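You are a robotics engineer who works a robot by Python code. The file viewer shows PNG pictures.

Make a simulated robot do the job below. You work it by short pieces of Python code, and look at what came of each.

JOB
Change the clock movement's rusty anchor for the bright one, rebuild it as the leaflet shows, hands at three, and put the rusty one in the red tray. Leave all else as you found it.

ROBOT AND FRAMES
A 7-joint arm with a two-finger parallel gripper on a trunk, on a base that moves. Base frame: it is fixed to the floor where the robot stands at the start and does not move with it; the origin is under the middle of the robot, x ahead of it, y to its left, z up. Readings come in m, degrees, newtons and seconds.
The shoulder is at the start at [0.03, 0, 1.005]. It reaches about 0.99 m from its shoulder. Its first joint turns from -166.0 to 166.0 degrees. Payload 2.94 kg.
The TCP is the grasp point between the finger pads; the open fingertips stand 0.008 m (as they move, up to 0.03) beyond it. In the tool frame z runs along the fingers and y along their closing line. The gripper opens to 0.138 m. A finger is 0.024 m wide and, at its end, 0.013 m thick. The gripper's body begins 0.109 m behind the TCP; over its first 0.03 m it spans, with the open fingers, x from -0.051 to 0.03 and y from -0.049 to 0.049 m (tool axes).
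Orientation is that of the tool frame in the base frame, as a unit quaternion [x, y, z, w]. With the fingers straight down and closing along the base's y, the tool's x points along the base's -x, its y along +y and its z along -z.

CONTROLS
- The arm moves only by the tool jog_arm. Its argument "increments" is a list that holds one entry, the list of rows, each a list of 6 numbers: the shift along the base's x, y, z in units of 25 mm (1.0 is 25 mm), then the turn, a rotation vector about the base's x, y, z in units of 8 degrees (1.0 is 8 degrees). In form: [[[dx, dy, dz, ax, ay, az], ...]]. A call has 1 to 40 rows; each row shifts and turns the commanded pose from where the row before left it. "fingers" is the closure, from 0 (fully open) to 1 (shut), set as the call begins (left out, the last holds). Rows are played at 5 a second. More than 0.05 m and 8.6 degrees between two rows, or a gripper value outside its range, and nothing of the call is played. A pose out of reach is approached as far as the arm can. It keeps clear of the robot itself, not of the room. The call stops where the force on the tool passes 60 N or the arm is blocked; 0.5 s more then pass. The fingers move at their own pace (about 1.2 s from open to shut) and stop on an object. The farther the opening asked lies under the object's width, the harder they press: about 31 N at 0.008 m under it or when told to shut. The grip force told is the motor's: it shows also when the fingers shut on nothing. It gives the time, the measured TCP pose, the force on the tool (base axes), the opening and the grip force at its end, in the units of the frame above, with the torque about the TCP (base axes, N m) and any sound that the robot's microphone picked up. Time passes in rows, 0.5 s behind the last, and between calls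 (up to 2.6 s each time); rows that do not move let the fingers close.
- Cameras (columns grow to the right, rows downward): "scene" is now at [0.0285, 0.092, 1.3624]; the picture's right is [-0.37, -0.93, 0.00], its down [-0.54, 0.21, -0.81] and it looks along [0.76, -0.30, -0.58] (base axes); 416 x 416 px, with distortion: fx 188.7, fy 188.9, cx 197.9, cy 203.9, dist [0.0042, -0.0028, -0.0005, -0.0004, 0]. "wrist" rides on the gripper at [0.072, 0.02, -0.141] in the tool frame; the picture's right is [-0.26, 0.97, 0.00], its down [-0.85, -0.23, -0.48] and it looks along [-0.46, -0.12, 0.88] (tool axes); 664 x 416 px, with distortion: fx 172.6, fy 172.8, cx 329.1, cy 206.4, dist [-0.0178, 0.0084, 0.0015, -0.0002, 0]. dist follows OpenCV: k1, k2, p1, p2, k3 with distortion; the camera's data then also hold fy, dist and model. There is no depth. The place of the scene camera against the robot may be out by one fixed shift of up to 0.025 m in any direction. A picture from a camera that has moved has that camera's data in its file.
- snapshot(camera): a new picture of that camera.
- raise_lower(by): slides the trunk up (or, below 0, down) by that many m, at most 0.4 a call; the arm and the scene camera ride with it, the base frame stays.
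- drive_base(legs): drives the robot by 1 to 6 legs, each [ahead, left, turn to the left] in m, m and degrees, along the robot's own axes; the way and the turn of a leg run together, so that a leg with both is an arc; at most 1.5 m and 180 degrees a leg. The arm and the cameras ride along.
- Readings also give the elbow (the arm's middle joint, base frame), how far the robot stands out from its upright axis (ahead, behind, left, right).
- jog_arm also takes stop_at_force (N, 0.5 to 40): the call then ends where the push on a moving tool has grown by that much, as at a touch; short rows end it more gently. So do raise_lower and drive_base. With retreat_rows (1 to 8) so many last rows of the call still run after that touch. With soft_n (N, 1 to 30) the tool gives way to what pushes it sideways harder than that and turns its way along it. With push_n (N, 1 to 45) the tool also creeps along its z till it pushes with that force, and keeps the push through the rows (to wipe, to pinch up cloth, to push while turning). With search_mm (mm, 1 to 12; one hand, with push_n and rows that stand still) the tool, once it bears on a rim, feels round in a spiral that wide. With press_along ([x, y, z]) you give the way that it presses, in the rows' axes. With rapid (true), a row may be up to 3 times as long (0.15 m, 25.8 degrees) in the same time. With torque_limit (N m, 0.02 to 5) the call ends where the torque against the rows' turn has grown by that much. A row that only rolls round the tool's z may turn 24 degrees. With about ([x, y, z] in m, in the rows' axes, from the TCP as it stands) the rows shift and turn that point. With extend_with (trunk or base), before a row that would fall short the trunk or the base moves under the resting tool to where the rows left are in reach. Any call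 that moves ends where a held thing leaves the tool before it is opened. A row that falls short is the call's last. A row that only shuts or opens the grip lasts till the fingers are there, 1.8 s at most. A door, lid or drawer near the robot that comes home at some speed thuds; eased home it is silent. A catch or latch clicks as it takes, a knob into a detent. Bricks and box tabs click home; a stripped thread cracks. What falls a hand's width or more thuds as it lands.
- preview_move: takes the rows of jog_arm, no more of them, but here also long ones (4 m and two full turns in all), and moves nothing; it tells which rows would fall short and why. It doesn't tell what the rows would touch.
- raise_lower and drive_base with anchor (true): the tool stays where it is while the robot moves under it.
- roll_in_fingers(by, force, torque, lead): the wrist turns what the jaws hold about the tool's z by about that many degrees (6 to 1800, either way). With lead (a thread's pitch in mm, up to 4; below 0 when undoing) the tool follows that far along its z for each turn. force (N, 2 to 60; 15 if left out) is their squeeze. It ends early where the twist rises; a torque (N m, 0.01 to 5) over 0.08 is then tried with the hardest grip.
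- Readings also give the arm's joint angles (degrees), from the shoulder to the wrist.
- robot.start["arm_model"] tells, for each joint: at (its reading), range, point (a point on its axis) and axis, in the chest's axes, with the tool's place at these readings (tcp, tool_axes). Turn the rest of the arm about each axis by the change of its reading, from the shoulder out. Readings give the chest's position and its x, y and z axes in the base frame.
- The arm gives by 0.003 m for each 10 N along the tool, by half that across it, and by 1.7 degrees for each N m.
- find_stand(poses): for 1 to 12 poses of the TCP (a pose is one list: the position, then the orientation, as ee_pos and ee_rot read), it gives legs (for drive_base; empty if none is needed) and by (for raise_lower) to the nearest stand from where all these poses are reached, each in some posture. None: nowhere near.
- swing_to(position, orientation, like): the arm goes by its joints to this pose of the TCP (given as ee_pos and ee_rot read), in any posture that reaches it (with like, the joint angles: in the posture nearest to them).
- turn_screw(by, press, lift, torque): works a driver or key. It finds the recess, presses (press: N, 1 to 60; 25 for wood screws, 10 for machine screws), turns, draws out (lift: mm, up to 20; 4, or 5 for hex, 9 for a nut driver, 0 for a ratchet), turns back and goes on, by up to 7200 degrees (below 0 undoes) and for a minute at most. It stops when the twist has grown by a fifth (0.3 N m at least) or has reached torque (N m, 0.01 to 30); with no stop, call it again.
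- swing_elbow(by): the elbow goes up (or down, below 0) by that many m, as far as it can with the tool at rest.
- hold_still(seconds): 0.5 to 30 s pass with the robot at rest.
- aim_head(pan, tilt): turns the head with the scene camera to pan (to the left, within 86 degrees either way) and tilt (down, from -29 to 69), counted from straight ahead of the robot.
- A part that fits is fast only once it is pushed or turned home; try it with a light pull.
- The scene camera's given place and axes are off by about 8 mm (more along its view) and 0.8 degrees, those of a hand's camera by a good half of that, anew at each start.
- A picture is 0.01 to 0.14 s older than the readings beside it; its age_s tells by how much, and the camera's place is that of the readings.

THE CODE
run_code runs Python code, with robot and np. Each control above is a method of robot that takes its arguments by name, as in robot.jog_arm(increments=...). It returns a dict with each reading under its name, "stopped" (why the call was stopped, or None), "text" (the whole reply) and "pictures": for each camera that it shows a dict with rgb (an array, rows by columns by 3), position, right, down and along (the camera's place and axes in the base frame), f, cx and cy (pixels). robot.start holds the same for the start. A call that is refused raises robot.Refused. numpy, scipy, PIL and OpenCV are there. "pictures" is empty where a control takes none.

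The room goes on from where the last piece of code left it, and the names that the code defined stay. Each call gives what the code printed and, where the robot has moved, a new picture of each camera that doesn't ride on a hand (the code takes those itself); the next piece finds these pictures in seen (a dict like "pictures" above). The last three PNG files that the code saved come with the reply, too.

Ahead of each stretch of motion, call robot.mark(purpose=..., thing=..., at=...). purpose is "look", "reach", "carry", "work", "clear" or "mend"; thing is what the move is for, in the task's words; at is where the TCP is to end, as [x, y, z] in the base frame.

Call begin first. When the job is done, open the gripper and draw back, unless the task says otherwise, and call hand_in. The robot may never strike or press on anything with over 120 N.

Request:
begin()

```text
The code runs in /workdir/runs/start0.
time: 0.0
ee_pos: [0.4243, 0.0842, 1.0716]
ee_rot: [0.0, 1.0, -0.001, -0.001]
contact_force: [-0.2, -0.3, 0.1]
torque: [-0.02, 0.02, 0.0]
grip_width: 0.1379
finger_force: 0.1
joint angles: [-11.8, 2.8, 0.3, 95.7, 0.0, 81.4, 12.1]
elbow: [0.0832, 0.0104, 1.3642]
trunk travel left (down, up): [-0.225, 0.229]
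robot x, y, heading: [-0.0016, 0.0012, 0.0]
stands out: [0.475, 0.283, 0.283, 0.283]
chest position: [0.001, -0.0001, 1.0062]
chest axes: [[1.0, 0.0, 0.0], [0.0, 1.0, 0.0], [0.0, 0.0, 1.0]]
head pan, tilt: [-21.6, 35.4]
at 0 s; pictures: scene
```

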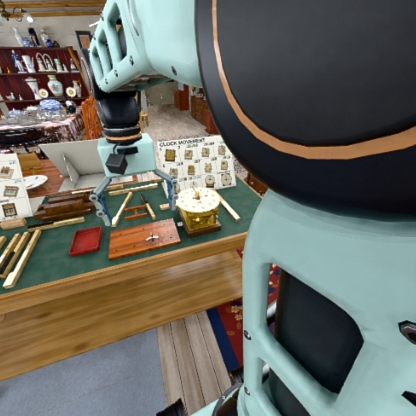

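```python
from PIL import Image
import cv2, json
print({k:(v if k not in('pictures',) else list(v.keys())) for k,v in robot.start.items()})
def save(p,name,scale=2,crop=None):
    im=Image.fromarray(p['rgb'])
    if crop: im=im.crop(crop)
    im=im.resize((int(im.width*scale),int(im.height*scale)),Image.LANCZOS)
    im.save(name)
s=robot.snapshot(camera='scene'); w=robot.snapshot(camera='wrist')
print(s.keys()); print(s['text']); print(w['text'])
ps=s['pictures']['scene']; pw=w['pictures']['wrist']
print({k:v for k,v in ps.items() if k!='rgb'})
print({k:v for k,v in pw.items() if k!='rgb'})
save(ps,'s.png',4,(0,120,280,320)); save(pw,'w.png',2)
```

```text
{'stopped': None, 'text': 'time: 0.0\nee_pos: [0.4243, 0.0842, 1.0716]\nee_rot: [0.0, 1.0, -0.001, -0.001]\ncontact_force: [-0.2, -0.3, 0.1]\ntorque: [-0.02, 0.02, 0.0]\ngrip_width: 0.1379\nfinger_force: 0.1\njoint angles: [-11.8, 2.8, 0.3, 95.7, 0.0, 81.4, 12.1]\nelbow: [0.0832, 0.0104, 1.3642]\ntrunk travel left (down, up): [-0.225, 0.229]\nrobot x, y, heading: [-0.0016, 0.0012, 0.0]\nstands out: [0.475, 0.283, 0.283, 0.283]\nchest position: [0.001, -0.0001, 1.0062]\nchest axes: [[1.0, 0.0, 0.0], [0.0, 1.0, 0.0], [0.0, 0.0, 1.0]]\nhead pan, tilt: [-21.6, 35.4]', 'time': 0.0, 'ee_pos': [0.4243, 0.0842, 1.0716], 'ee_rot': [0.0, 1.0, -0.001, -0.001], 'contact_force': [-0.2, -0.3, 0.1], 'torque': [-0.02, 0.02, 0.0], 'grip_width': 0.1379, 'finger_force': 0.1, 'joint angles': [-11.8, 2.8, 0.3, 95.7, 0.0, 81.4, 12.1], 'elbow': [0.0832, 0.0104, 1.3642], 'trunk travel left (down, up)': [-0.225, 0.229], 'robot x, y, heading': [-0.0016, 0.0012, 0.0], 'stands out': [0.475, 0.283, 0.283, 0.283], 'chest position': [0.001, -0.0001, 1.0062], 'chest axes': [[1.0, 0.0, 0.0], [0.0, 1.0, 0.0], [0.0, 0.0, 1.0]], 'head pan, tilt': [-21.6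, 35.4], 'pictures': ['scene', 'wrist'], 'arm_model': {'at': [-11.8, 2.82, 0.29, 95.72, -0.01, 81.45, 12.09], 'range': [[-164.0, 164.0], [-84.0, 118.0], [-147.0, 147.0], [2.0, 147.0], [-164.0, 164.0], [-115.0, 115.0], [-172.0, 172.0]], 'point': [[0.03, 0.0, -0.14], [0.03, 0.0, 0.0], [0.0352, 0.0011, 0.1079], [0.0808, 0.0108, 0.3579], [0.194, 0.035, 0.375], [0.4242, 0.0844, 0.3397], [0.4242, 0.0844, 0.2697]], 'axis': [[0.0, 0.0, -1.0], [-0.2046, 0.9789, 0.0], [0.0482, 0.0101, 0.9988], [-0.2095, 0.9778, 0.0002], [0.9669, 0.2072, -0.1486], [-0.2095, 0.9778, 0.0001], [0.0, 0.0001, -1.0]], 'slides': [False, False, False, False, False, False, False], 'tcp': [0.4242, 0.0844, 0.0677], 'tool_axes': [[-1.0, -0.0001, 0.0], [-0.0001, 1.0, 0.0001], [0.0, 0.0001, -1.0]]}}
dict_keys(['stopped', 'text', 'taken', 'pictures'])
taken
taken
{'position': array([0.0285, 0.092 , 1.3624]), 'right': array([-0.3687, -0.9295,  0.    ]), 'down': array([-0.5388,  0.2137, -0.8149]), 'along': array([ 0.7575, -0.3004, -0.5796]), 'f': 188.7, 'cx': 197.9, 'cy': 203.9, 'fy': 188.9, 'dist': array([ 0.0042, -0.0028, -0.0005, -0.0004,  0.    ]), 'model': 'radial', 'age_s': 0.125}
{'position': array([0.3521, 0.104 , 1.2145]), 'right': array([ 2.617e-01,  9.651e-01, -3.000e-04]), 'down': array([ 0.8488, -0.2301,  0.4761]), 'along': array([ 0.4594, -0.1249, -0.8794]), 'f': 172.6, 'cx': 329.1, 'cy': 206.4, 'fy': 172.8, 'dist': array([-0.0178,  0.0084,  0.0015, -0.0002,  0.    ]), 'model': 'radial', 'age_s': 0.112}
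at 0 s; pictures: s.png, w.png
```

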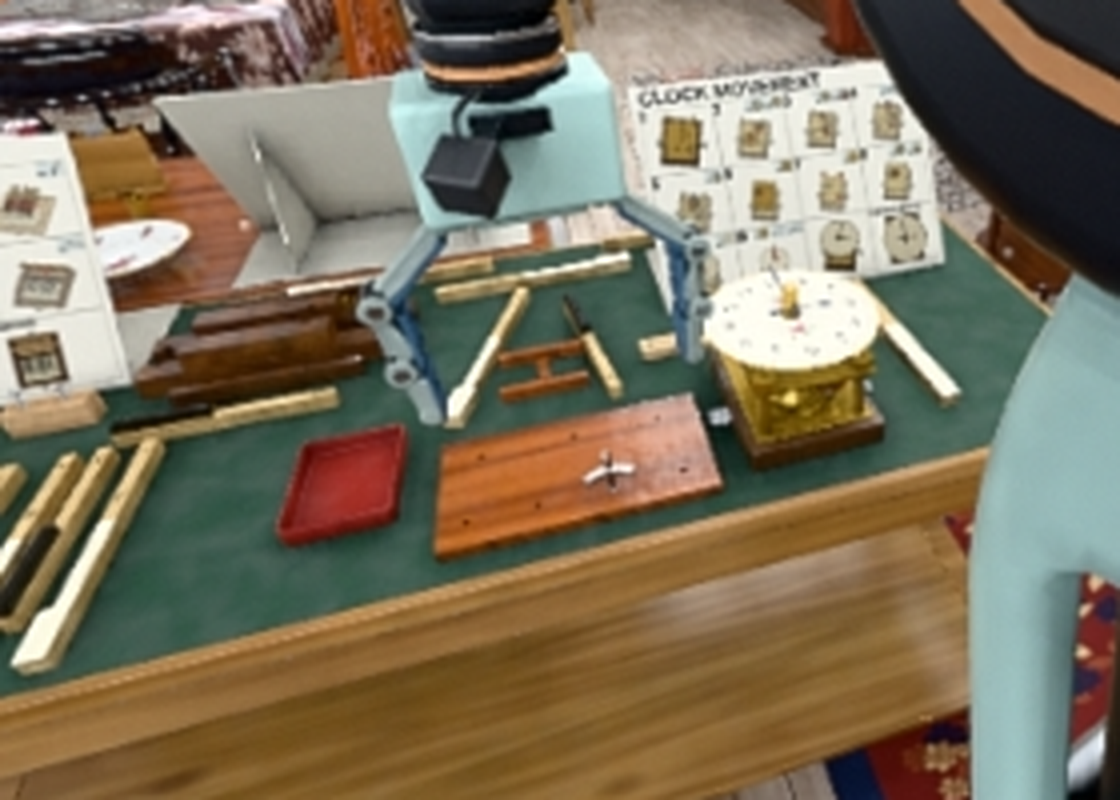

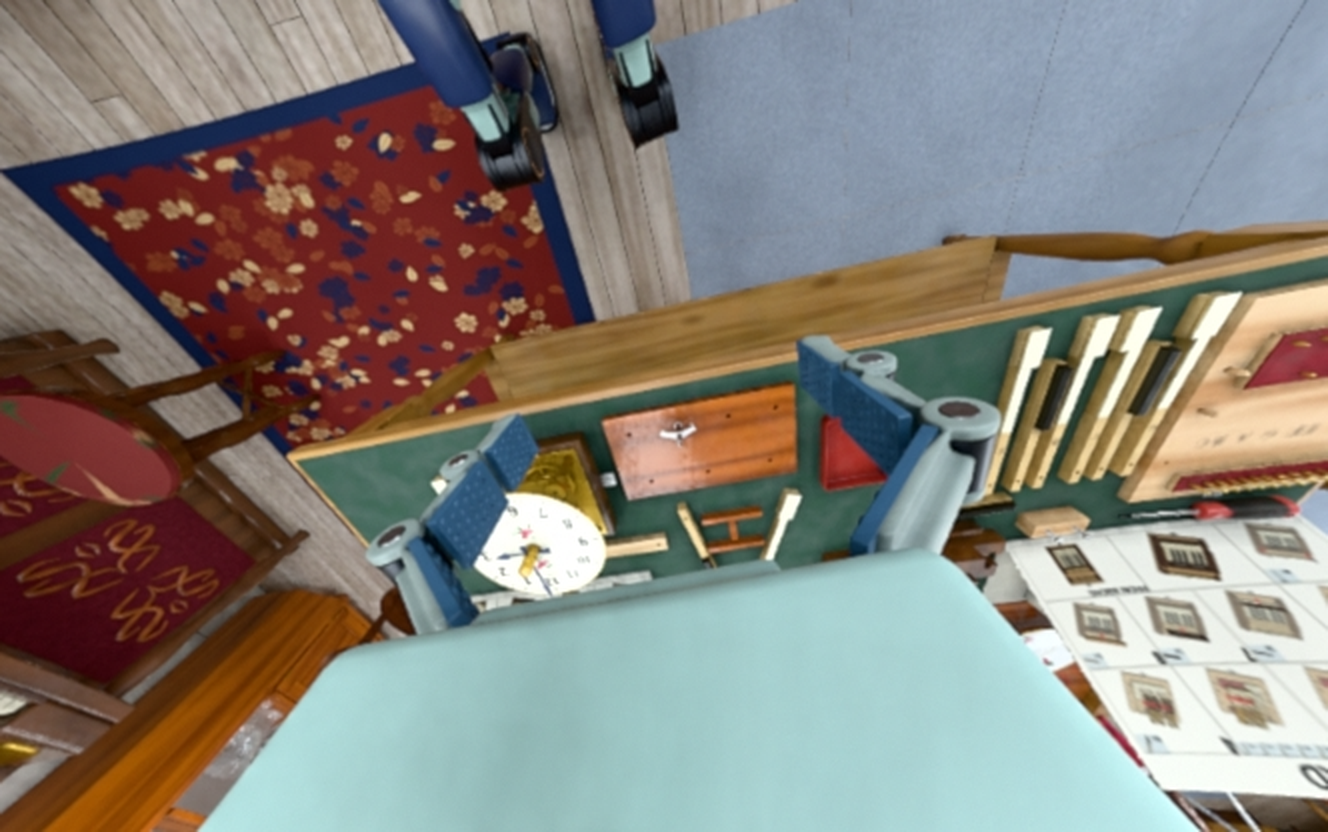

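```python
from scipy.spatial.transform import Rotation as Rot
def K(p): return np.array([[p['f'],0,p['cx']],[0,p.get('fy',p['f']),p['cy']],[0,0,1.]])
def Rc(p):
    R=np.array([p['right'],p['down'],p['along']],float).T
    u,_,vt=np.linalg.svd(R); return u@vt
def ray(p,uv):
    n=cv2.undistortPoints(np.array([[uv]],float),K(p),np.array(p['dist'],float))[0,0]
    d=Rc(p)@np.array([n[0],n[1],1.]); return np.array(p['position'],float),d/np.linalg.norm(d)
def onz(p,uv,z):
    o,d=ray(p,uv); return o+d*(z-o[2])/d[2]
def proj(p,X):
    X=np.atleast_2d(np.array(X,float)); c=(X-np.array(p['position']))@Rc(p)
    uv,_=cv2.projectPoints(c,np.zeros(3),np.zeros(3),K(p),np.array(p['dist'],float)); return uv[:,0,:]
def tri(*obs):
    A=np.zeros((3,3));b=np.zeros(3);rs=[]
    for p,uv in obs:
        o,d=ray(p,uv);M=np.eye(3)-np.outer(d,d);A+=M;b+=M@o;rs.append((o,M))
    X=np.linalg.solve(A,b); return X,[round(float(np.linalg.norm(M@(X-o)))*1000,1) for o,M in rs]
np.set_printoptions(precision=4,suppress=True,linewidth=150)
def c2(uv,sc,off=(0,0)): return ((uv[0]+.5)/sc-.5+off[0],(uv[1]+.5)/sc-.5+off[1])
for n,a,b in [('FL',(436,551),(796,384)),('FR',(722,484),(602,420)),('BR',(692,396),(628,500)),('BL',(443,447),(797,472)),('anchor',(609,470),(678,432)),('clock top',(790,288),(528,568))]:
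    print(n,tri((ps,c2(a,4,(0,120))),(pw,c2(b,2))))
save(ps,'s.png',10,(150,130,250,245)); save(pw,'w.png',6,(200,180,420,320))
```

```text
FL (array([0.5784, 0.2327, 0.7908]), [0.2, 0.2])
FR (array([ 0.5678, -0.0409,  0.7822]), [1.8, 1.8])
BR (array([ 0.7325, -0.054 ,  0.7698]), [0.9, 0.9])
BL (array([0.7396, 0.2266, 0.7782]), [0.3, 0.3])
anchor (array([0.5916, 0.0652, 0.8214]), [0.4, 0.4])
clock top (array([ 0.6824, -0.1621,  0.9234]), [5.0, 5.0])
at 0 s; pictures: s.png, w.png
```

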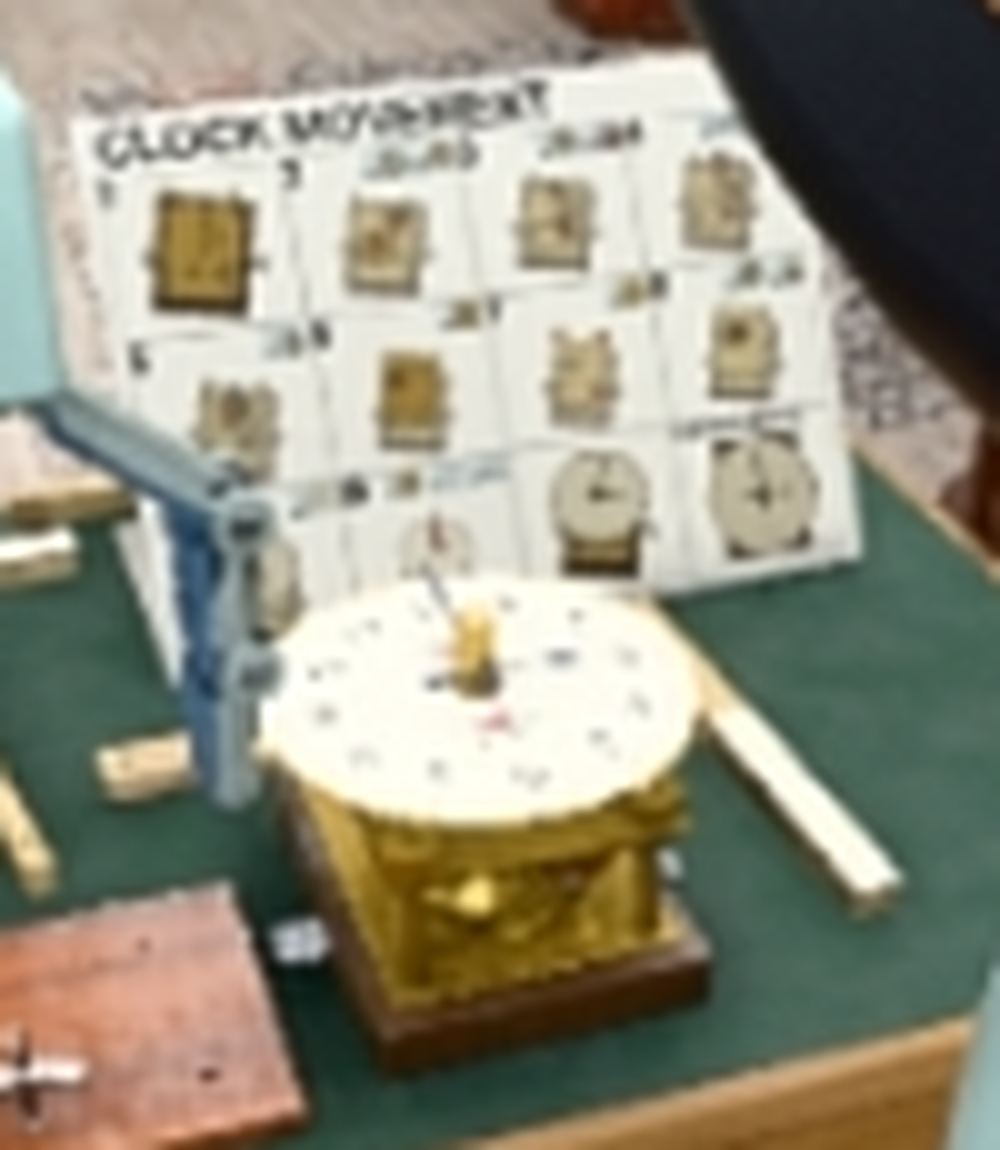

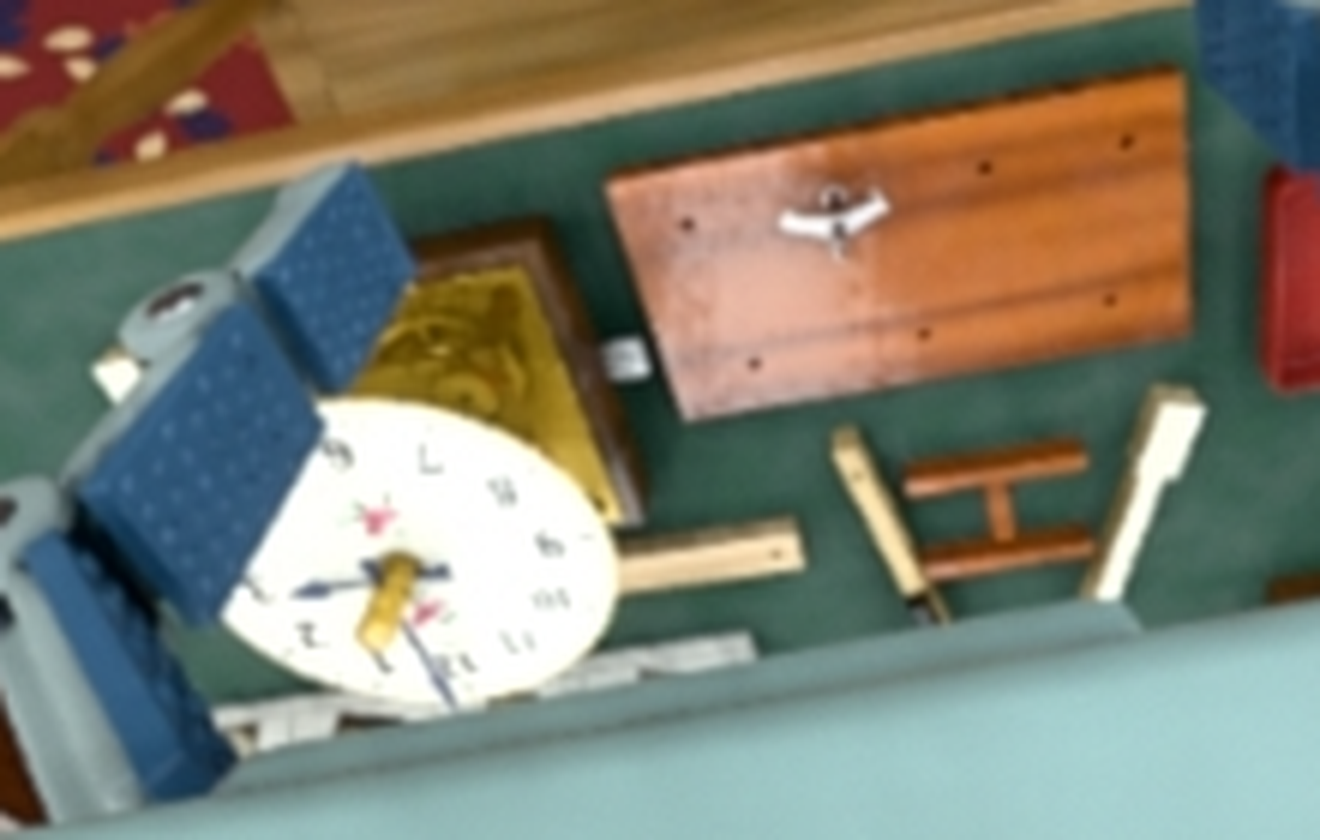

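```python
for z in (0.76,0.77):
    print(z)
    print('leaf BR',onz(ps,c2((862,560),10,(150,130)),z))
    print('leaf BL',onz(pw,c2((755,635),6,(200,180)),z), onz(pw,c2((215,712),6,(200,180)),z))
    print('edge',onz(ps,c2((0,712),4,(0,120)),z),onz(ps,c2((980,462),4,(0,120)),z),onz(pw,c2((290,456),2),z),onz(pw,c2((1300,245),2),z))
    print('tray',[onz(ps,c2(q,4,(0,120)),z+0.015) for q in [(277,535),(397,512),(407,427),(305,442)]])
    print('clock base',[onz(ps,c2(q,10,(150,130)),z) for q in [(385,1078),(708,998)]],[onz(pw,c2(q,6,(200,180)),z) for q in [(548,215),(645,500)]])
# leaflet top corners: assume same y as the bottom corners
for q in [(73,120),(712,50)]:
    o,d=ray(ps,c2(q,10,(150,130)))
    for x in (0.85,0.9,0.95,1.0): print(q,o+d*(x-o[0])/d[0])
```

```text
0.76
leaf BR [ 0.9142 -0.519   0.76  ]
leaf BL [ 0.931  -0.0683  0.76  ] [ 0.9116 -0.459   0.76  ]
edge [0.5653 0.5701 0.76  ] [ 0.5152 -0.3257  0.76  ] [ 0.5082 -0.5565  0.76  ] [0.5681 0.8089 0.76  ]
tray [array([0.6716, 0.3808, 0.775 ]), array([0.6602, 0.2725, 0.775 ]), array([0.794 , 0.2655, 0.775 ]), array([0.8092, 0.3711, 0.775 ])]
clock base [array([ 0.5954, -0.0861,  0.76  ]), array([ 0.5886, -0.242 ,  0.76  ])] [array([ 0.5892, -0.0824,  0.76  ]), array([ 0.7941, -0.0991,  0.76  ])]
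0.77
leaf BR [ 0.8995 -0.5089  0.77  ]
leaf BL [ 0.9183 -0.0646  0.77  ] [ 0.8993 -0.4466  0.77  ]
edge [0.5564 0.5621 0.77  ] [ 0.5071 -0.3187  0.77  ] [ 0.5047 -0.542   0.77  ] [0.5634 0.7934 0.77  ]
tray [array([0.6606, 0.3759, 0.785 ]), array([0.6494, 0.2695, 0.785 ]), array([0.781 , 0.2625, 0.785 ]), array([0.7959, 0.3664, 0.785 ])]
clock base [array([ 0.586 , -0.0832,  0.77  ]), array([ 0.5793, -0.2365,  0.77  ])] [array([ 0.584 , -0.0783,  0.77  ]), array([ 0.7844, -0.0946,  0.77  ])]
(73, 120) [ 0.85   -0.0447  1.1107]
(73, 120) [ 0.9    -0.053   1.0954]
(73, 120) [ 0.95   -0.0613  1.0801]
(73, 120) [ 1.     -0.0697  1.0648]
(712, 50) [ 0.85   -0.3513  1.1091]
(712, 50) [ 0.9    -0.3783  1.0937]
(712, 50) [ 0.95   -0.4053  1.0782]
(712, 50) [ 1.     -0.4323  1.0628]
at 0 s; pictures: none, as the robot has not moved
```

```python
R0=np.diag([-1.,1,-1])
def ori(yaw=0,pitch=0,roll=0):
    return Rot.from_euler('z',yaw,degrees=True).as_matrix()@Rot.from_euler('y',-pitch,degrees=True).as_matrix()@R0@Rot.from_euler('z',roll,degrees=True).as_matrix()
S={'last':robot.start}
def upd(r,pr=True):
    S['last']=r
    if pr:
        print('t',r['time'],'pos',r['ee_pos'],'rot',r['ee_rot'],'F',r['contact_force'],'T',r.get('torque'),'w',r['grip_width'],'gf',r['finger_force'],'stopped',r['stopped'])
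        extra=[l for l in r['text'].split('\n') if not l.startswith(('time','ee_','contact_force','torque:','grip_width','finger_force','elbow','trunk travel','robot x','stands out','chest','head pan'))]
        print('  ',extra)
    return r
def pos(): return np.array(S['last']['ee_pos'],float)
def rot(): return Rot.from_quat(S['last']['ee_rot']).as_matrix()
def rows_to(way,step=0.03,ang=7.0,p0=None,Rs=None,ease=True):
    """way: list of (pos,R). straight pieces, evenly cut"""
    p=pos() if p0 is None else np.array(p0,float); R=rot() if Rs is None else Rs; rows=[]
    for w in way:
        q,Q=np.array(w[0],float),(R if w[1] is None else w[1]); st=w[2] if len(w)>2 else step
        rv=Rot.from_matrix(Q@R.T).as_rotvec(degrees=True); d=q-p
        n=max(1,int(np.ceil(max(np.linalg.norm(d)/st,np.linalg.norm(rv)/ang)-1e-6)))
        rows+= [list(d/n/0.025)+list(rv/n/8)]*n
        p,R=q,Q
    return [[float(x) for x in r] for r in rows]
def go(way,step=0.03,ang=7.0,still=0,**kw):
    rows=rows_to(way,step,ang)+[[0.]*6]*still
    return upd(robot.jog_arm(increments=[rows],**kw))
def prev(way,step=0.03,ang=7.0):
    r=robot.preview_move(increments=[rows_to(way,step,ang)]); print(r['text']); return r
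PICS={}
def snap(name,cam='wrist'):
    p=robot.snapshot(camera=cam)['pictures'][cam]; p['tcp']=pos(); p['R']=rot(); p['w']=S['last']['grip_width']; PICS[name]=p; return p
robot.mark(purpose='reach',thing='clock movement',at=[0.604,0.044,1.07])
r=upd(robot.drive_base(legs=[[0.18,-0.04,0]]))
print(r['text'])
p=snap('w1'); save(p,'w.png',2)
```

```text
t 1.7 pos [0.6009, 0.0429, 1.0719] rot [0.0, 1.0, -0.001, -0.001] F [0.1, 0.9, -0.4] T [0.05, 0.03, -0.01] w 0.1379 gf 0.1 stopped None
   ['joint angles: [-11.8, 2.8, 0.3, 95.7, 0.0, 81.5, 12.1]']
time: 1.7
ee_pos: [0.6009, 0.0429, 1.0719]
ee_rot: [0.0, 1.0, -0.001, -0.001]
contact_force: [0.1, 0.9, -0.4]
torque: [0.05, 0.03, -0.01]
grip_width: 0.1379
finger_force: 0.1
joint angles: [-11.8, 2.8, 0.3, 95.7, 0.0, 81.5, 12.1]
elbow: [0.2576, -0.0307, 1.364]
trunk travel left (down, up): [-0.225, 0.229]
robot x, y, heading: [0.1788, -0.0387, -0.3]
stands out: [0.475, 0.283, 0.283, 0.283]
chest position: [0.1752, -0.0416, 1.0049]
chest axes: [[1.0, -0.0015, -0.0001], [0.0015, 1.0, 0.0], [0.0001, 0.0, 1.0]]
head pan, tilt: [-21.6, 35.4]
at 2 s; pictures: scene, w.png
```

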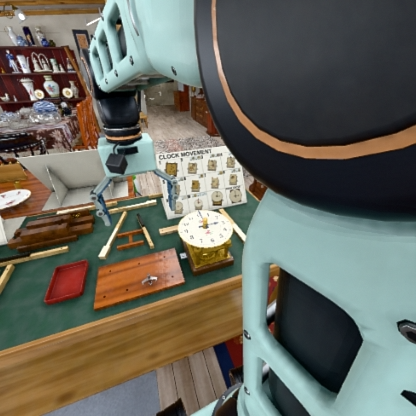

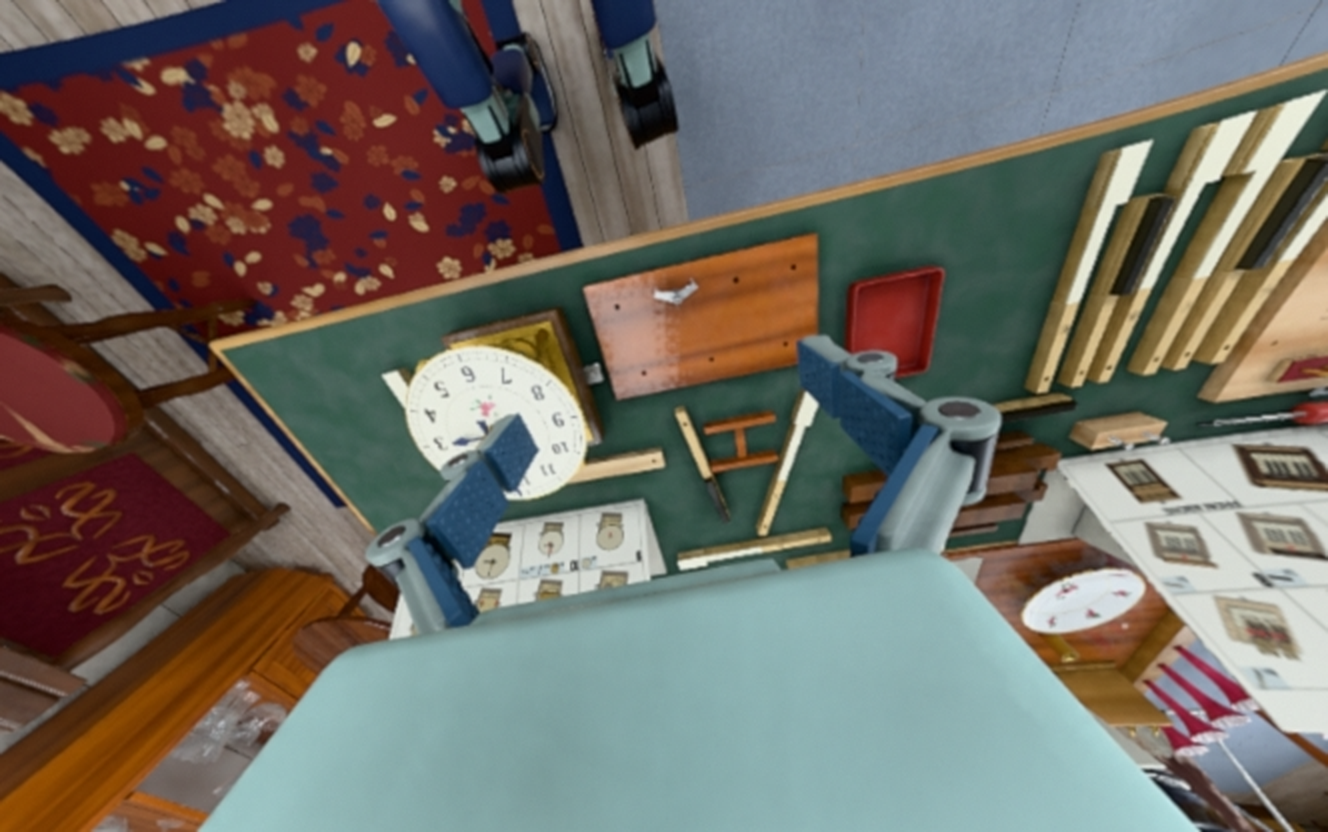

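```python
PICS['s0']=ps; PICS['w0']=pw
s1=snap('s1','scene'); w1=PICS['w1']
save(s1,'s.png',9,(145,135,265,280)); save(w1,'w.png',6,(180,130,400,330))
print({k:v for k,v in s1.items() if k!='rgb'})
```

```text
{'position': array([0.2052, 0.0513, 1.3624]), 'right': array([-0.3701, -0.929 ,  0.    ]), 'down': array([-0.5385,  0.2146, -0.8148]), 'along': array([ 0.757 , -0.3016, -0.5797]), 'f': 188.7, 'cx': 197.9, 'cy': 203.9, 'fy': 188.9, 'dist': array([ 0.0042, -0.0028, -0.0005, -0.0004,  0.    ]), 'model': 'radial', 'age_s': 0.128, 'tcp': array([0.6009, 0.0429, 1.0719]), 'R': array([[-1.   , -0.   , -0.002],
       [ 0.   ,  1.   , -0.002],
       [ 0.002, -0.002, -1.   ]]), 'w': 0.1379}
at 2 s; pictures: s.png, w.png
```

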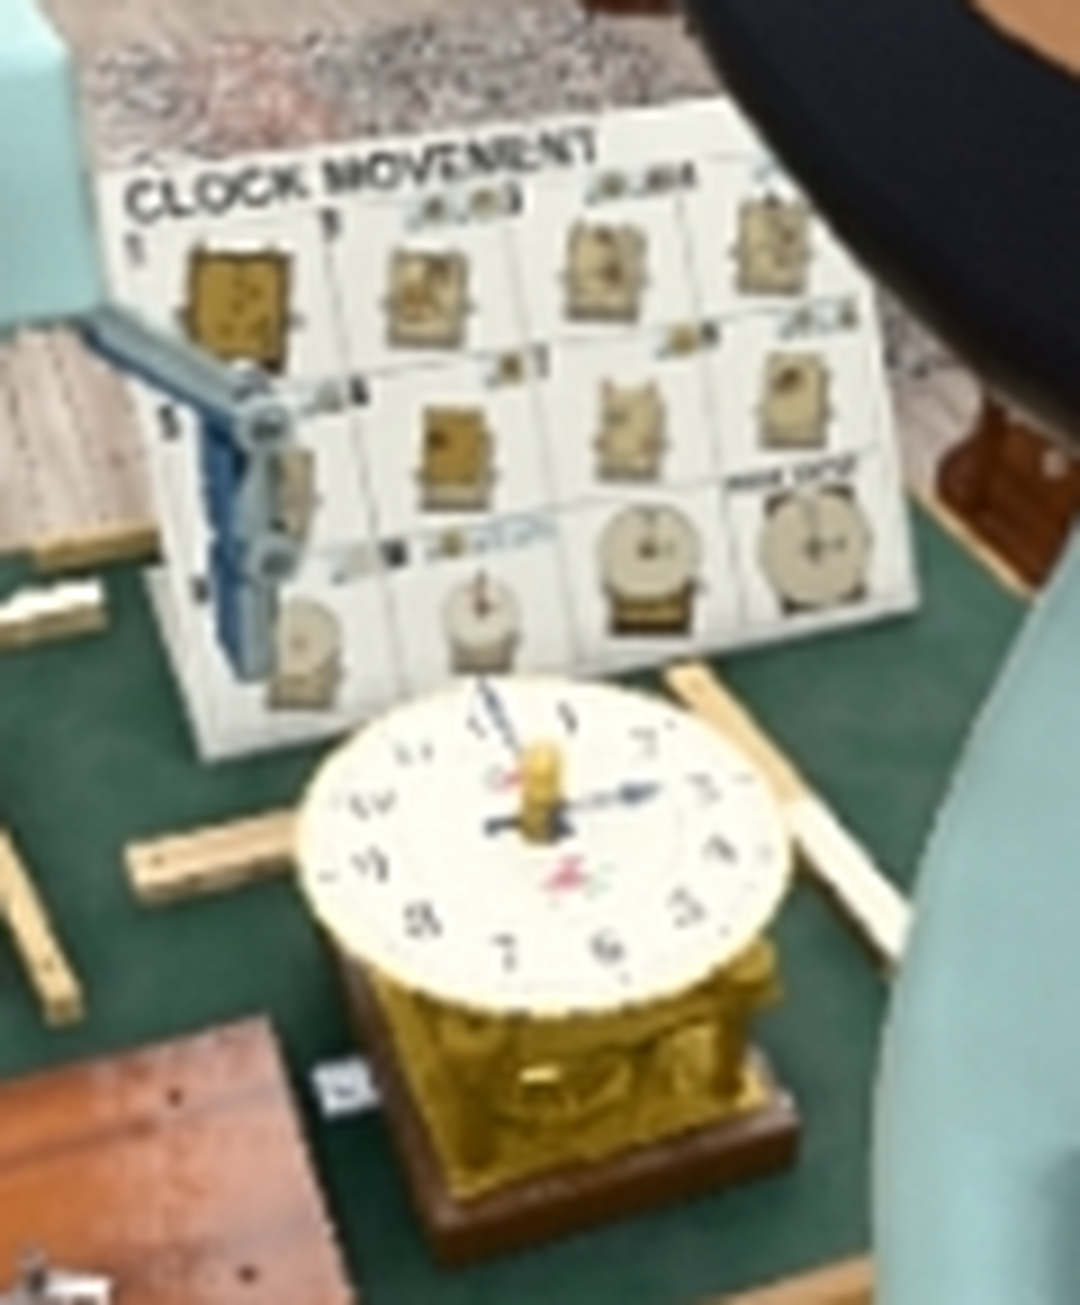

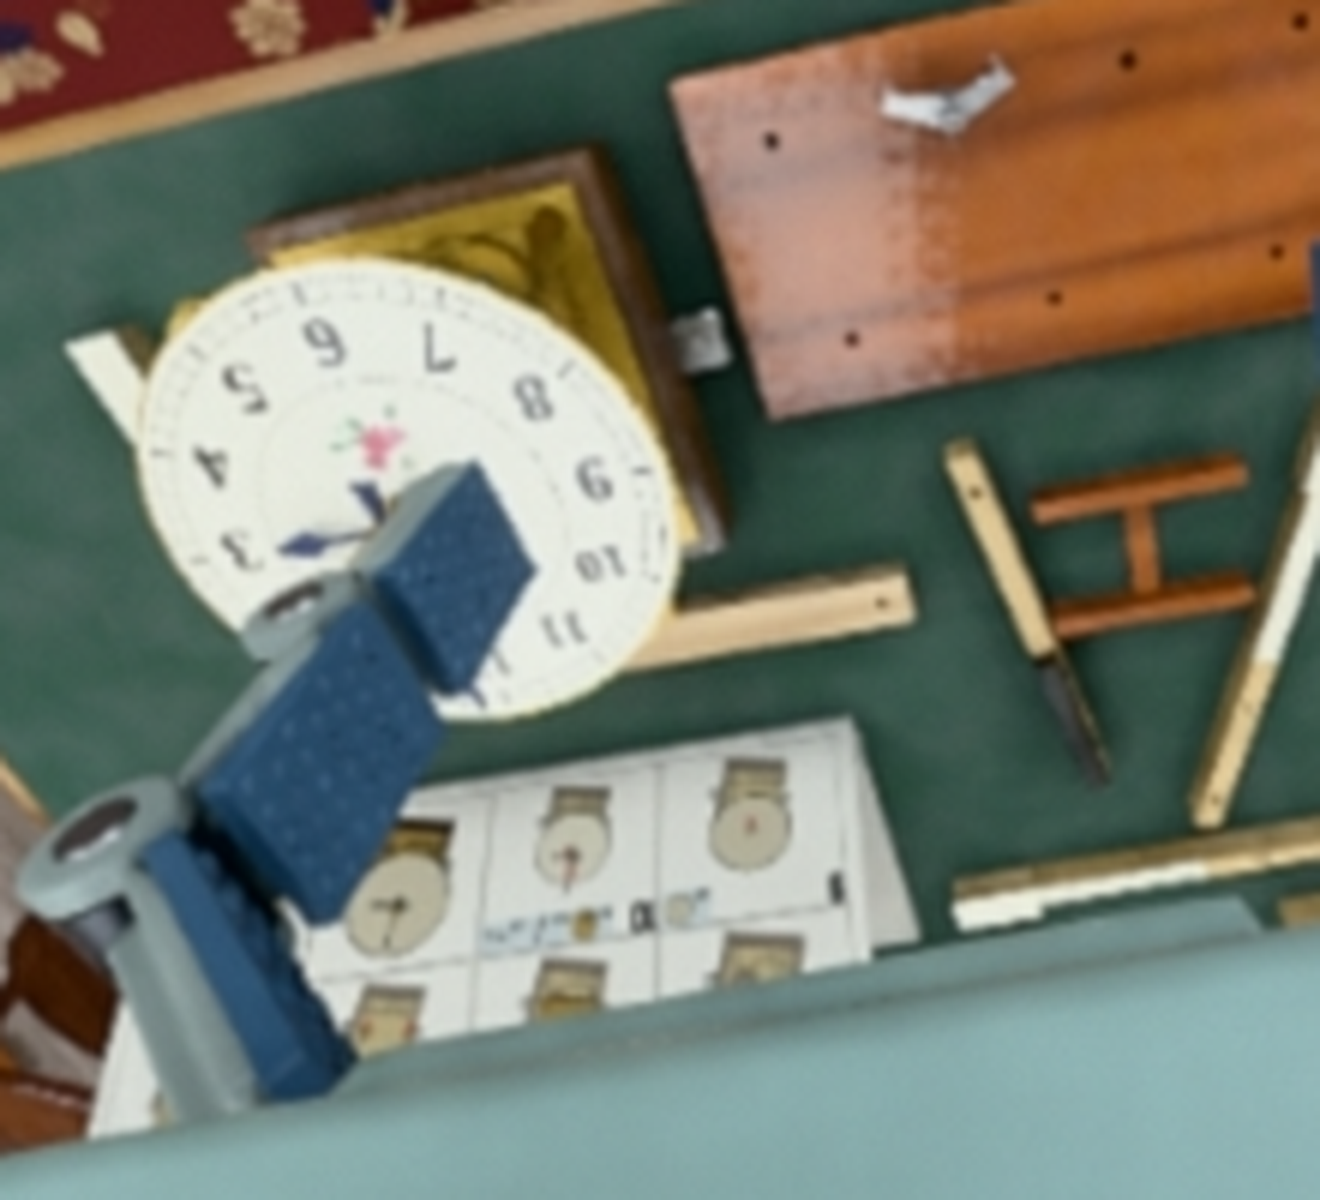

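```python
a=lambda q:(s1,c2(q,9,(145,135))); b=lambda q:(w1,c2(q,6,(180,130))); c=lambda q:(ps,c2(q,10,(150,130)))
print('BL',tri(a((207,762)),b((852,718))))
print('p10',tri(a((482,605)),b((572,857))))
print('p11',tri(a((648,548)),b((398,905)),c((600,493))))
print('p9',tri(a((302,645)),b((751,825))))
print('p7',tri(a((632,428)),b((387,1028))))
print('BR',tri(a((918,608)),c((862,560))))
print('hole',tri(a((248,1273)),b((771,141))),tri(a((175,1097)),b((852,339))))
print('hour tip',tri(a((660,789)),b((279,548))))
print('6',tri(a((607,947)),b((324,343))),'9',tri(a((372,864)),b((595,479))))
way=[([0.89,-0.22,1.02],ori(0,58))]
prev(way)
```

```text
BL (array([ 0.9101, -0.0701,  0.7721]), [2.0, 2.0])
p10 (array([ 0.9326, -0.2381,  0.8143]), [3.8, 3.8])
p11 (array([ 0.9278, -0.3378,  0.8324]), [3.4, 7.1, 3.8])
p9 (array([ 0.9317, -0.1322,  0.8167]), [3.3, 3.3])
p7 (array([ 0.972 , -0.3465,  0.8782]), [9.5, 9.5])
BR (array([ 0.8743, -0.4927,  0.7877]), [1.3, 1.3])
hole (array([ 0.5968, -0.0092,  0.7831]), [0.1, 0.1]) (array([ 0.687 , -0.0021,  0.7855]), [0.3, 0.3])
hour tip (array([ 0.6687, -0.2113,  0.9003]), [3.3, 3.3])
6 (array([ 0.6021, -0.1564,  0.8954]), [2.3, 2.3]) 9 (array([ 0.6712, -0.0873,  0.9012]), [2.3, 2.3])
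every row is in reach
at 2 s; pictures: scene
```

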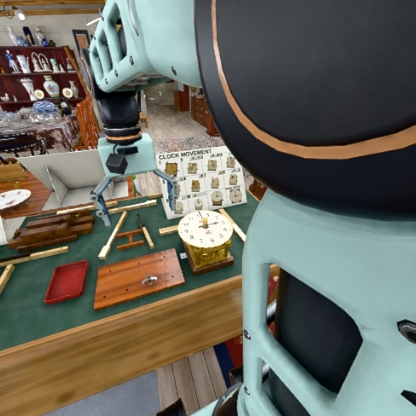

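```python
robot.mark(purpose='look',thing='leaflet',at=[0.90,-0.24,1.03])
r=go([([0.90,-0.24,1.03],ori(0,58))],step=0.035,ang=6)
p=snap('L1'); 
def save180(p,name,scale=2,crop=None):
    im=Image.fromarray(p['rgb'])
    if crop: im=im.crop(crop)
    im.resize((int(im.width*scale),int(im.height*scale)),Image.LANCZOS).rotate(180).save(name)
save180(p,'w.png',2.5)
```

```text
t 4.5 pos [0.8986, -0.2413, 1.0301] rot [0.001, 0.875, -0.001, 0.484] F [0.5, 1.3, 0.3] T [-0.05, 0.01, -0.03] w 0.1379 gf 0.2 stopped None
   ['joint angles: [37.3, 25.8, 18.3, 94.7, 64.5, 14.3, -81.9]', "joints allow a turn about the tool's z of: [260.0, -210.0]"]
at 4 s; pictures: scene, w.png
```

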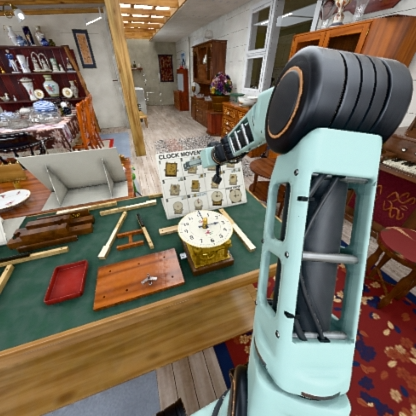

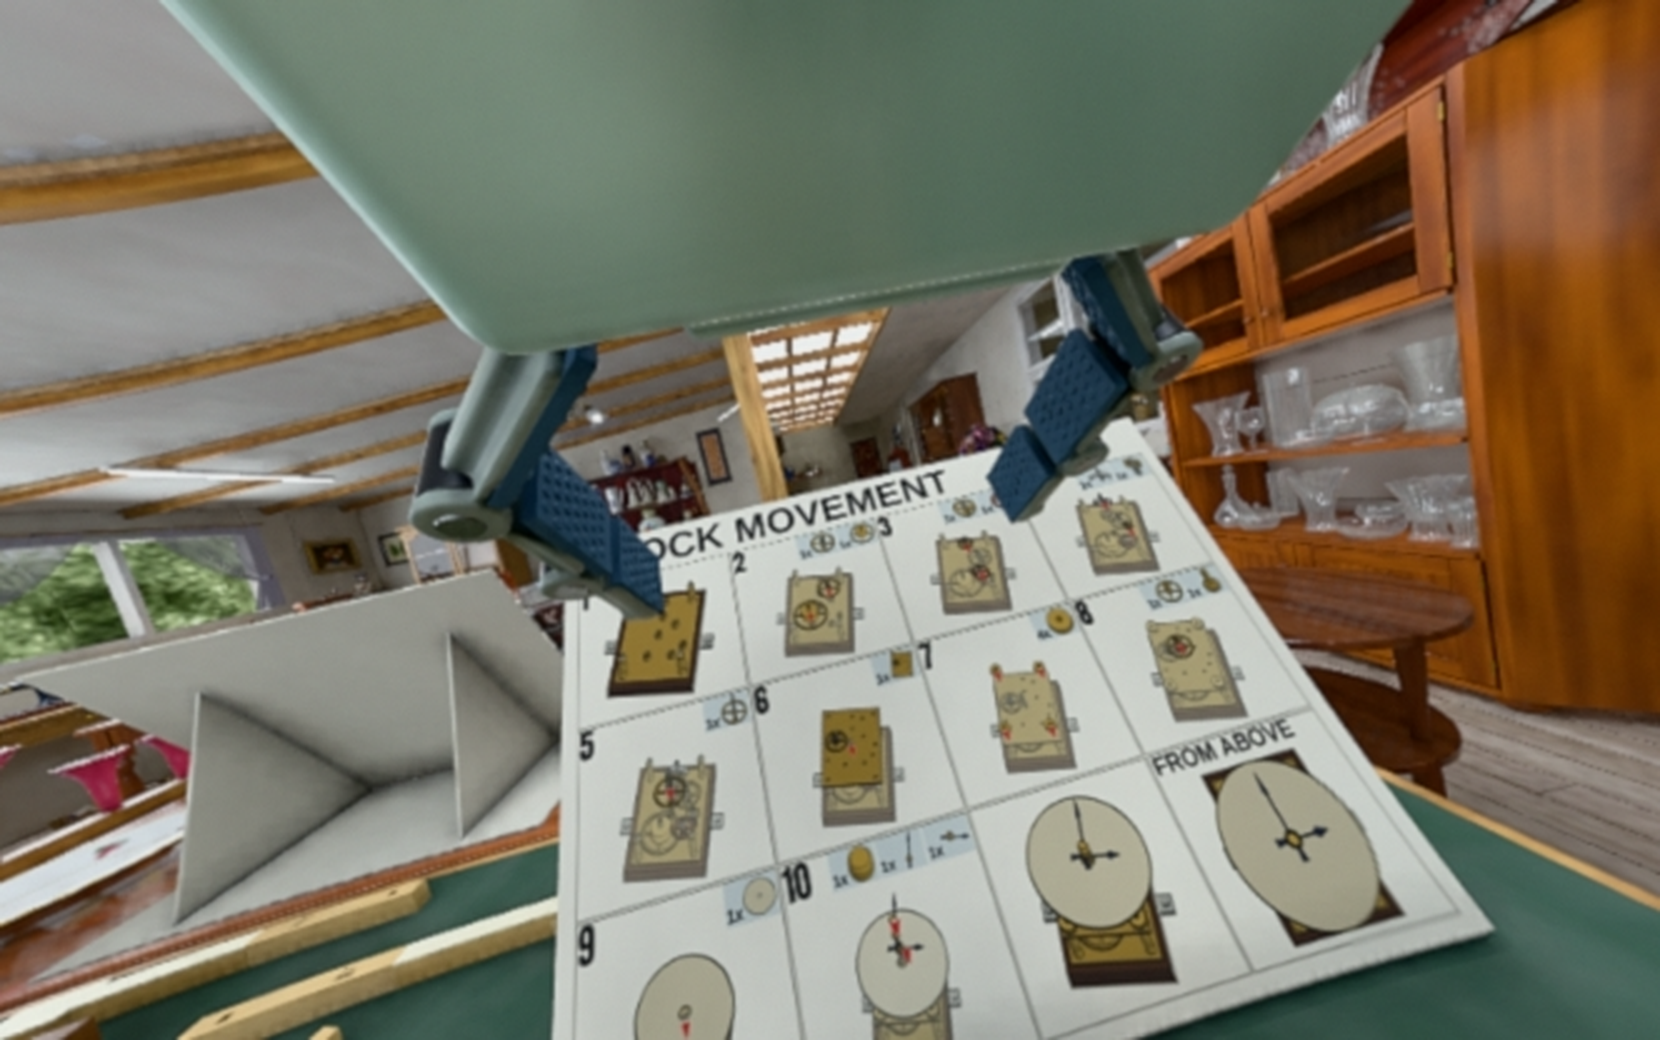

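```python
L1=PICS['L1']; s2=snap('s2','scene')
def c180(q,sc,crop=(0,0,664,416)):
    W=(crop[2]-crop[0])*sc; H=(crop[3]-crop[1])*sc
    return c2((W-1-q[0],H-1-q[1]),sc,crop[:2])
d=lambda q:(L1,c180(q,2.5))
pts={}
pts['p11']=tri(d((1084,855)),b((398,905)))
pts['p10']=tri(d((901,950)),b((572,857)))
pts['p12']=tri(d((1293,838)),a((816,548)))
pts['BR']=tri(d((1492,932)),a((918,608)))
pts['T']=tri(d((935,480)),a((585,138)))
pts['2']=tri(d((740,563)),a((331,222)))
pts['8']=tri(d((1084,612)),a((710,333)))
pts['6']=tri(d((761,700)),a((358,397)))
for k,v in pts.items(): print(k,v)
P=np.array([v[0] for v in pts.values()]+[[0.9101,-0.0701,0.7721]])
cL=P.mean(0); nL=np.linalg.svd(P-cL)[2][2]; nL*=np.sign(nL[2]); print(cL,nL,(P-cL)@nL)
def ortho(p,center,ex,ey,wd,ht,res,interp=cv2.INTER_CUBIC):
    xs=(np.arange(int(wd/res))+.5)*res-wd/2; ys=(np.arange(int(ht/res))+.5)*res-ht/2
    X=np.array(center)[None,None]+xs[None,:,None]*np.array(ex)+ys[:,None,None]*np.array(ey)
    cc=(X-np.array(p['position']))@Rc(p); x=cc[...,0]/cc[...,2]; y=cc[...,1]/cc[...,2]; r2=x*x+y*y
    k1,k2,p1,p2,k3=p['dist']; f=1+k1*r2+k2*r2*r2
    u=p['f']*(x*f+2*p1*x*y+p2*(r2+2*x*x))+p['cx']; v=p['fy']*(y*f+p1*(r2+2*y*y)+2*p2*x*y)+p['cy']
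    u[cc[...,2]<=0]=-10
    return cv2.remap(p['rgb'],u.astype(np.float32),v.astype(np.float32),interp)
exL=np.cross([0,0,1],nL); exL/=np.linalg.norm(exL); eyL=np.cross(exL,nL); print(exL,eyL)
im=ortho(L1,cL+eyL*-0.03,exL,eyL,0.50,0.36,0.0003,cv2.INTER_LANCZOS4); Image.fromarray(im).save('w.png')
```

```text
p11 (array([ 0.936 , -0.3399,  0.8224]), [3.9, 3.9])
p10 (array([ 0.9298, -0.2329,  0.8167]), [2.7, 2.7])
p12 (array([ 0.926 , -0.4517,  0.808 ]), [1.5, 1.5])
BR (array([ 0.8978, -0.5119,  0.7665]), [1.9, 1.9])
T (array([ 1.0447, -0.3431,  1.0342]), [2.8, 2.8])
2 (array([ 1.0342, -0.1926,  1.0107]), [1.9, 1.9])
8 (array([ 1.008 , -0.4138,  0.9214]), [1.4, 1.4])
6 (array([ 0.9859, -0.1892,  0.934 ]), [1.2, 1.2])
[ 0.9636 -0.305   0.8762] [-0.8784 -0.0076  0.4779] [-0.0012  0.0007  0.0015  0.0069  0.0045  0.0014 -0.0166  0.0072 -0.0045]
[ 0.0087 -1.      0.    ] [-0.4779 -0.0041 -0.8784]
at 4 s; pictures: w.png
```

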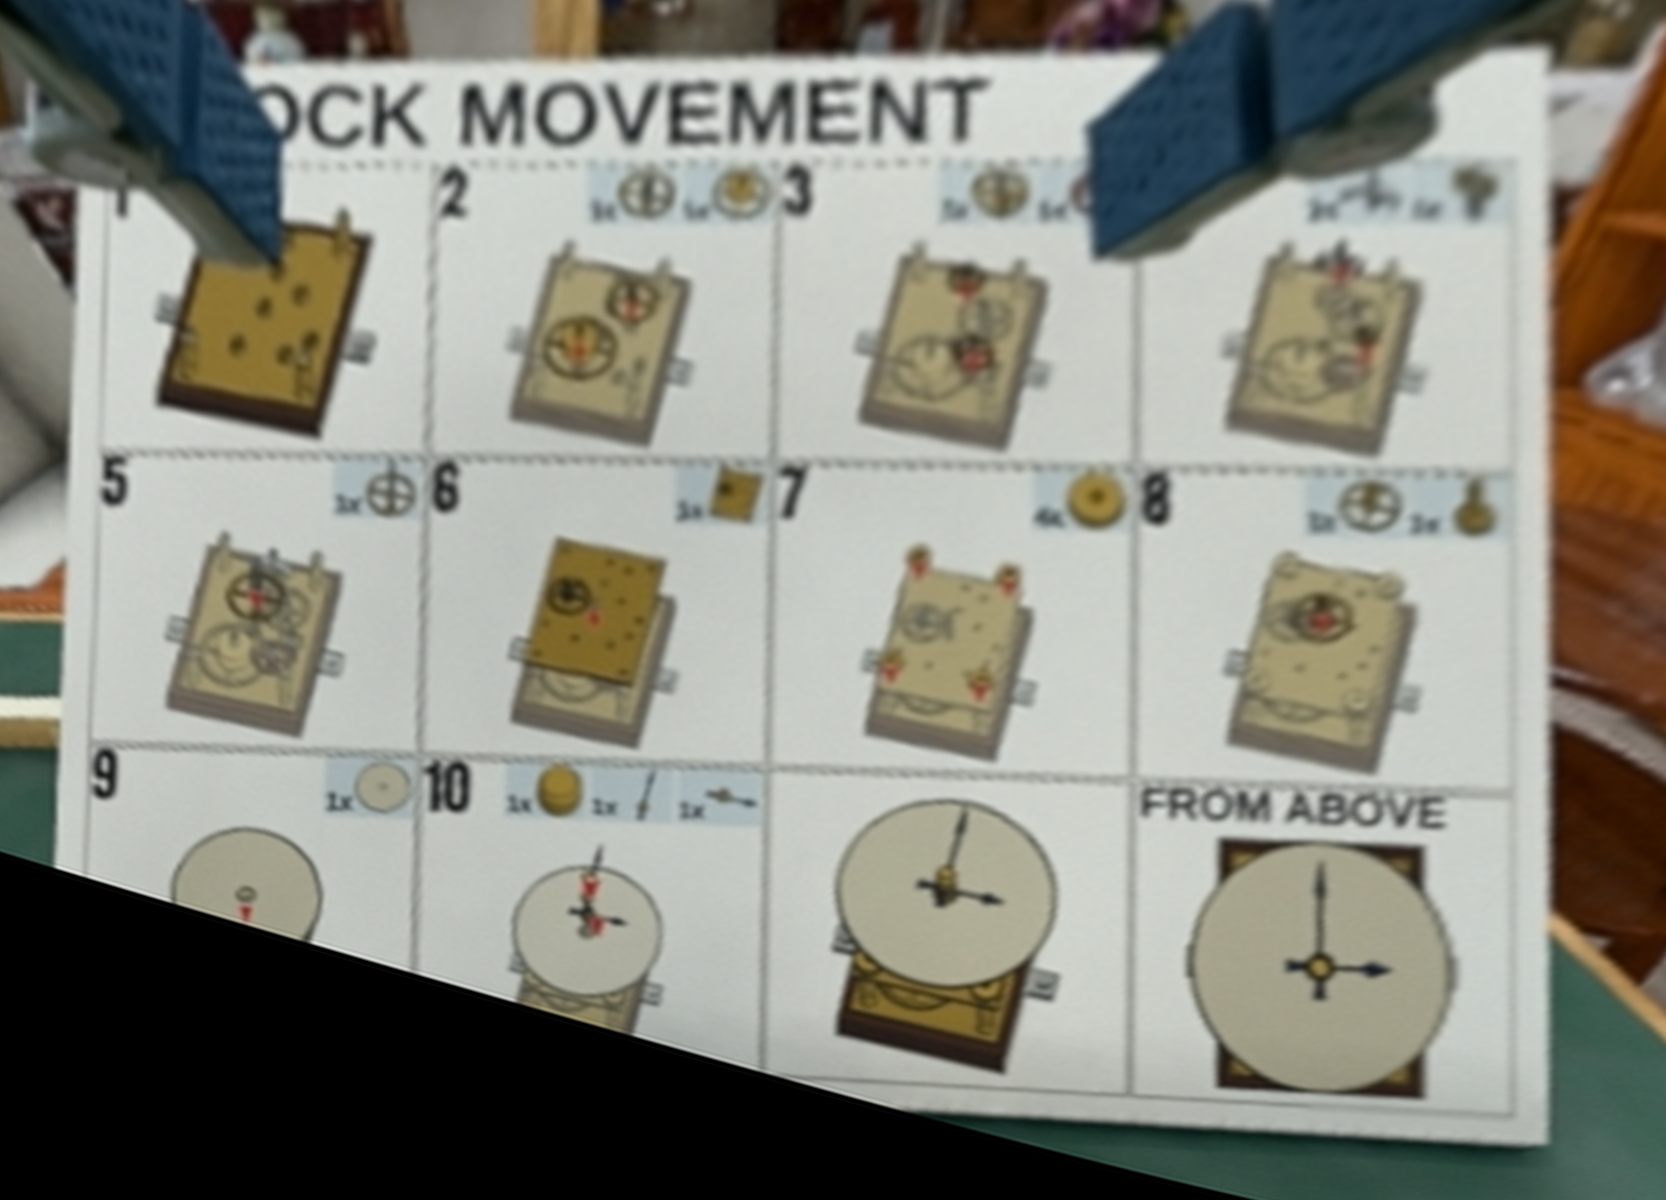

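```python
robot.mark(purpose='look',thing='leaflet',at=[0.96,-0.33,0.995])
r=go([([0.96,-0.33,0.995],ori(0,63))],step=0.025,ang=6,fingers=0.7)
p=snap('L2'); save180(p,'w.png',2.5)
im=ortho(p,cL+eyL*-0.045+exL*0.075,exL,eyL,0.28,0.22,0.00018,cv2.INTER_LANCZOS4); Image.fromarray(im).save('w2.png')
```

```text
t 6.1 pos [0.9615, -0.3292, 0.9966] rot [-0.002, 0.852, 0.003, 0.524] F [0.5, -0.9, -0.4] T [-0.04, -0.01, -0.02] w 0.0417 gf 0.3 stopped None
   ['joint angles: [43.4, 43.3, 22.7, 76.3, 66.5, 17.1, -92.2]', "joints allow a turn about the tool's z of: [270.0, -180.0]"]
at 6 s; pictures: scene, w.png, w2.png
```

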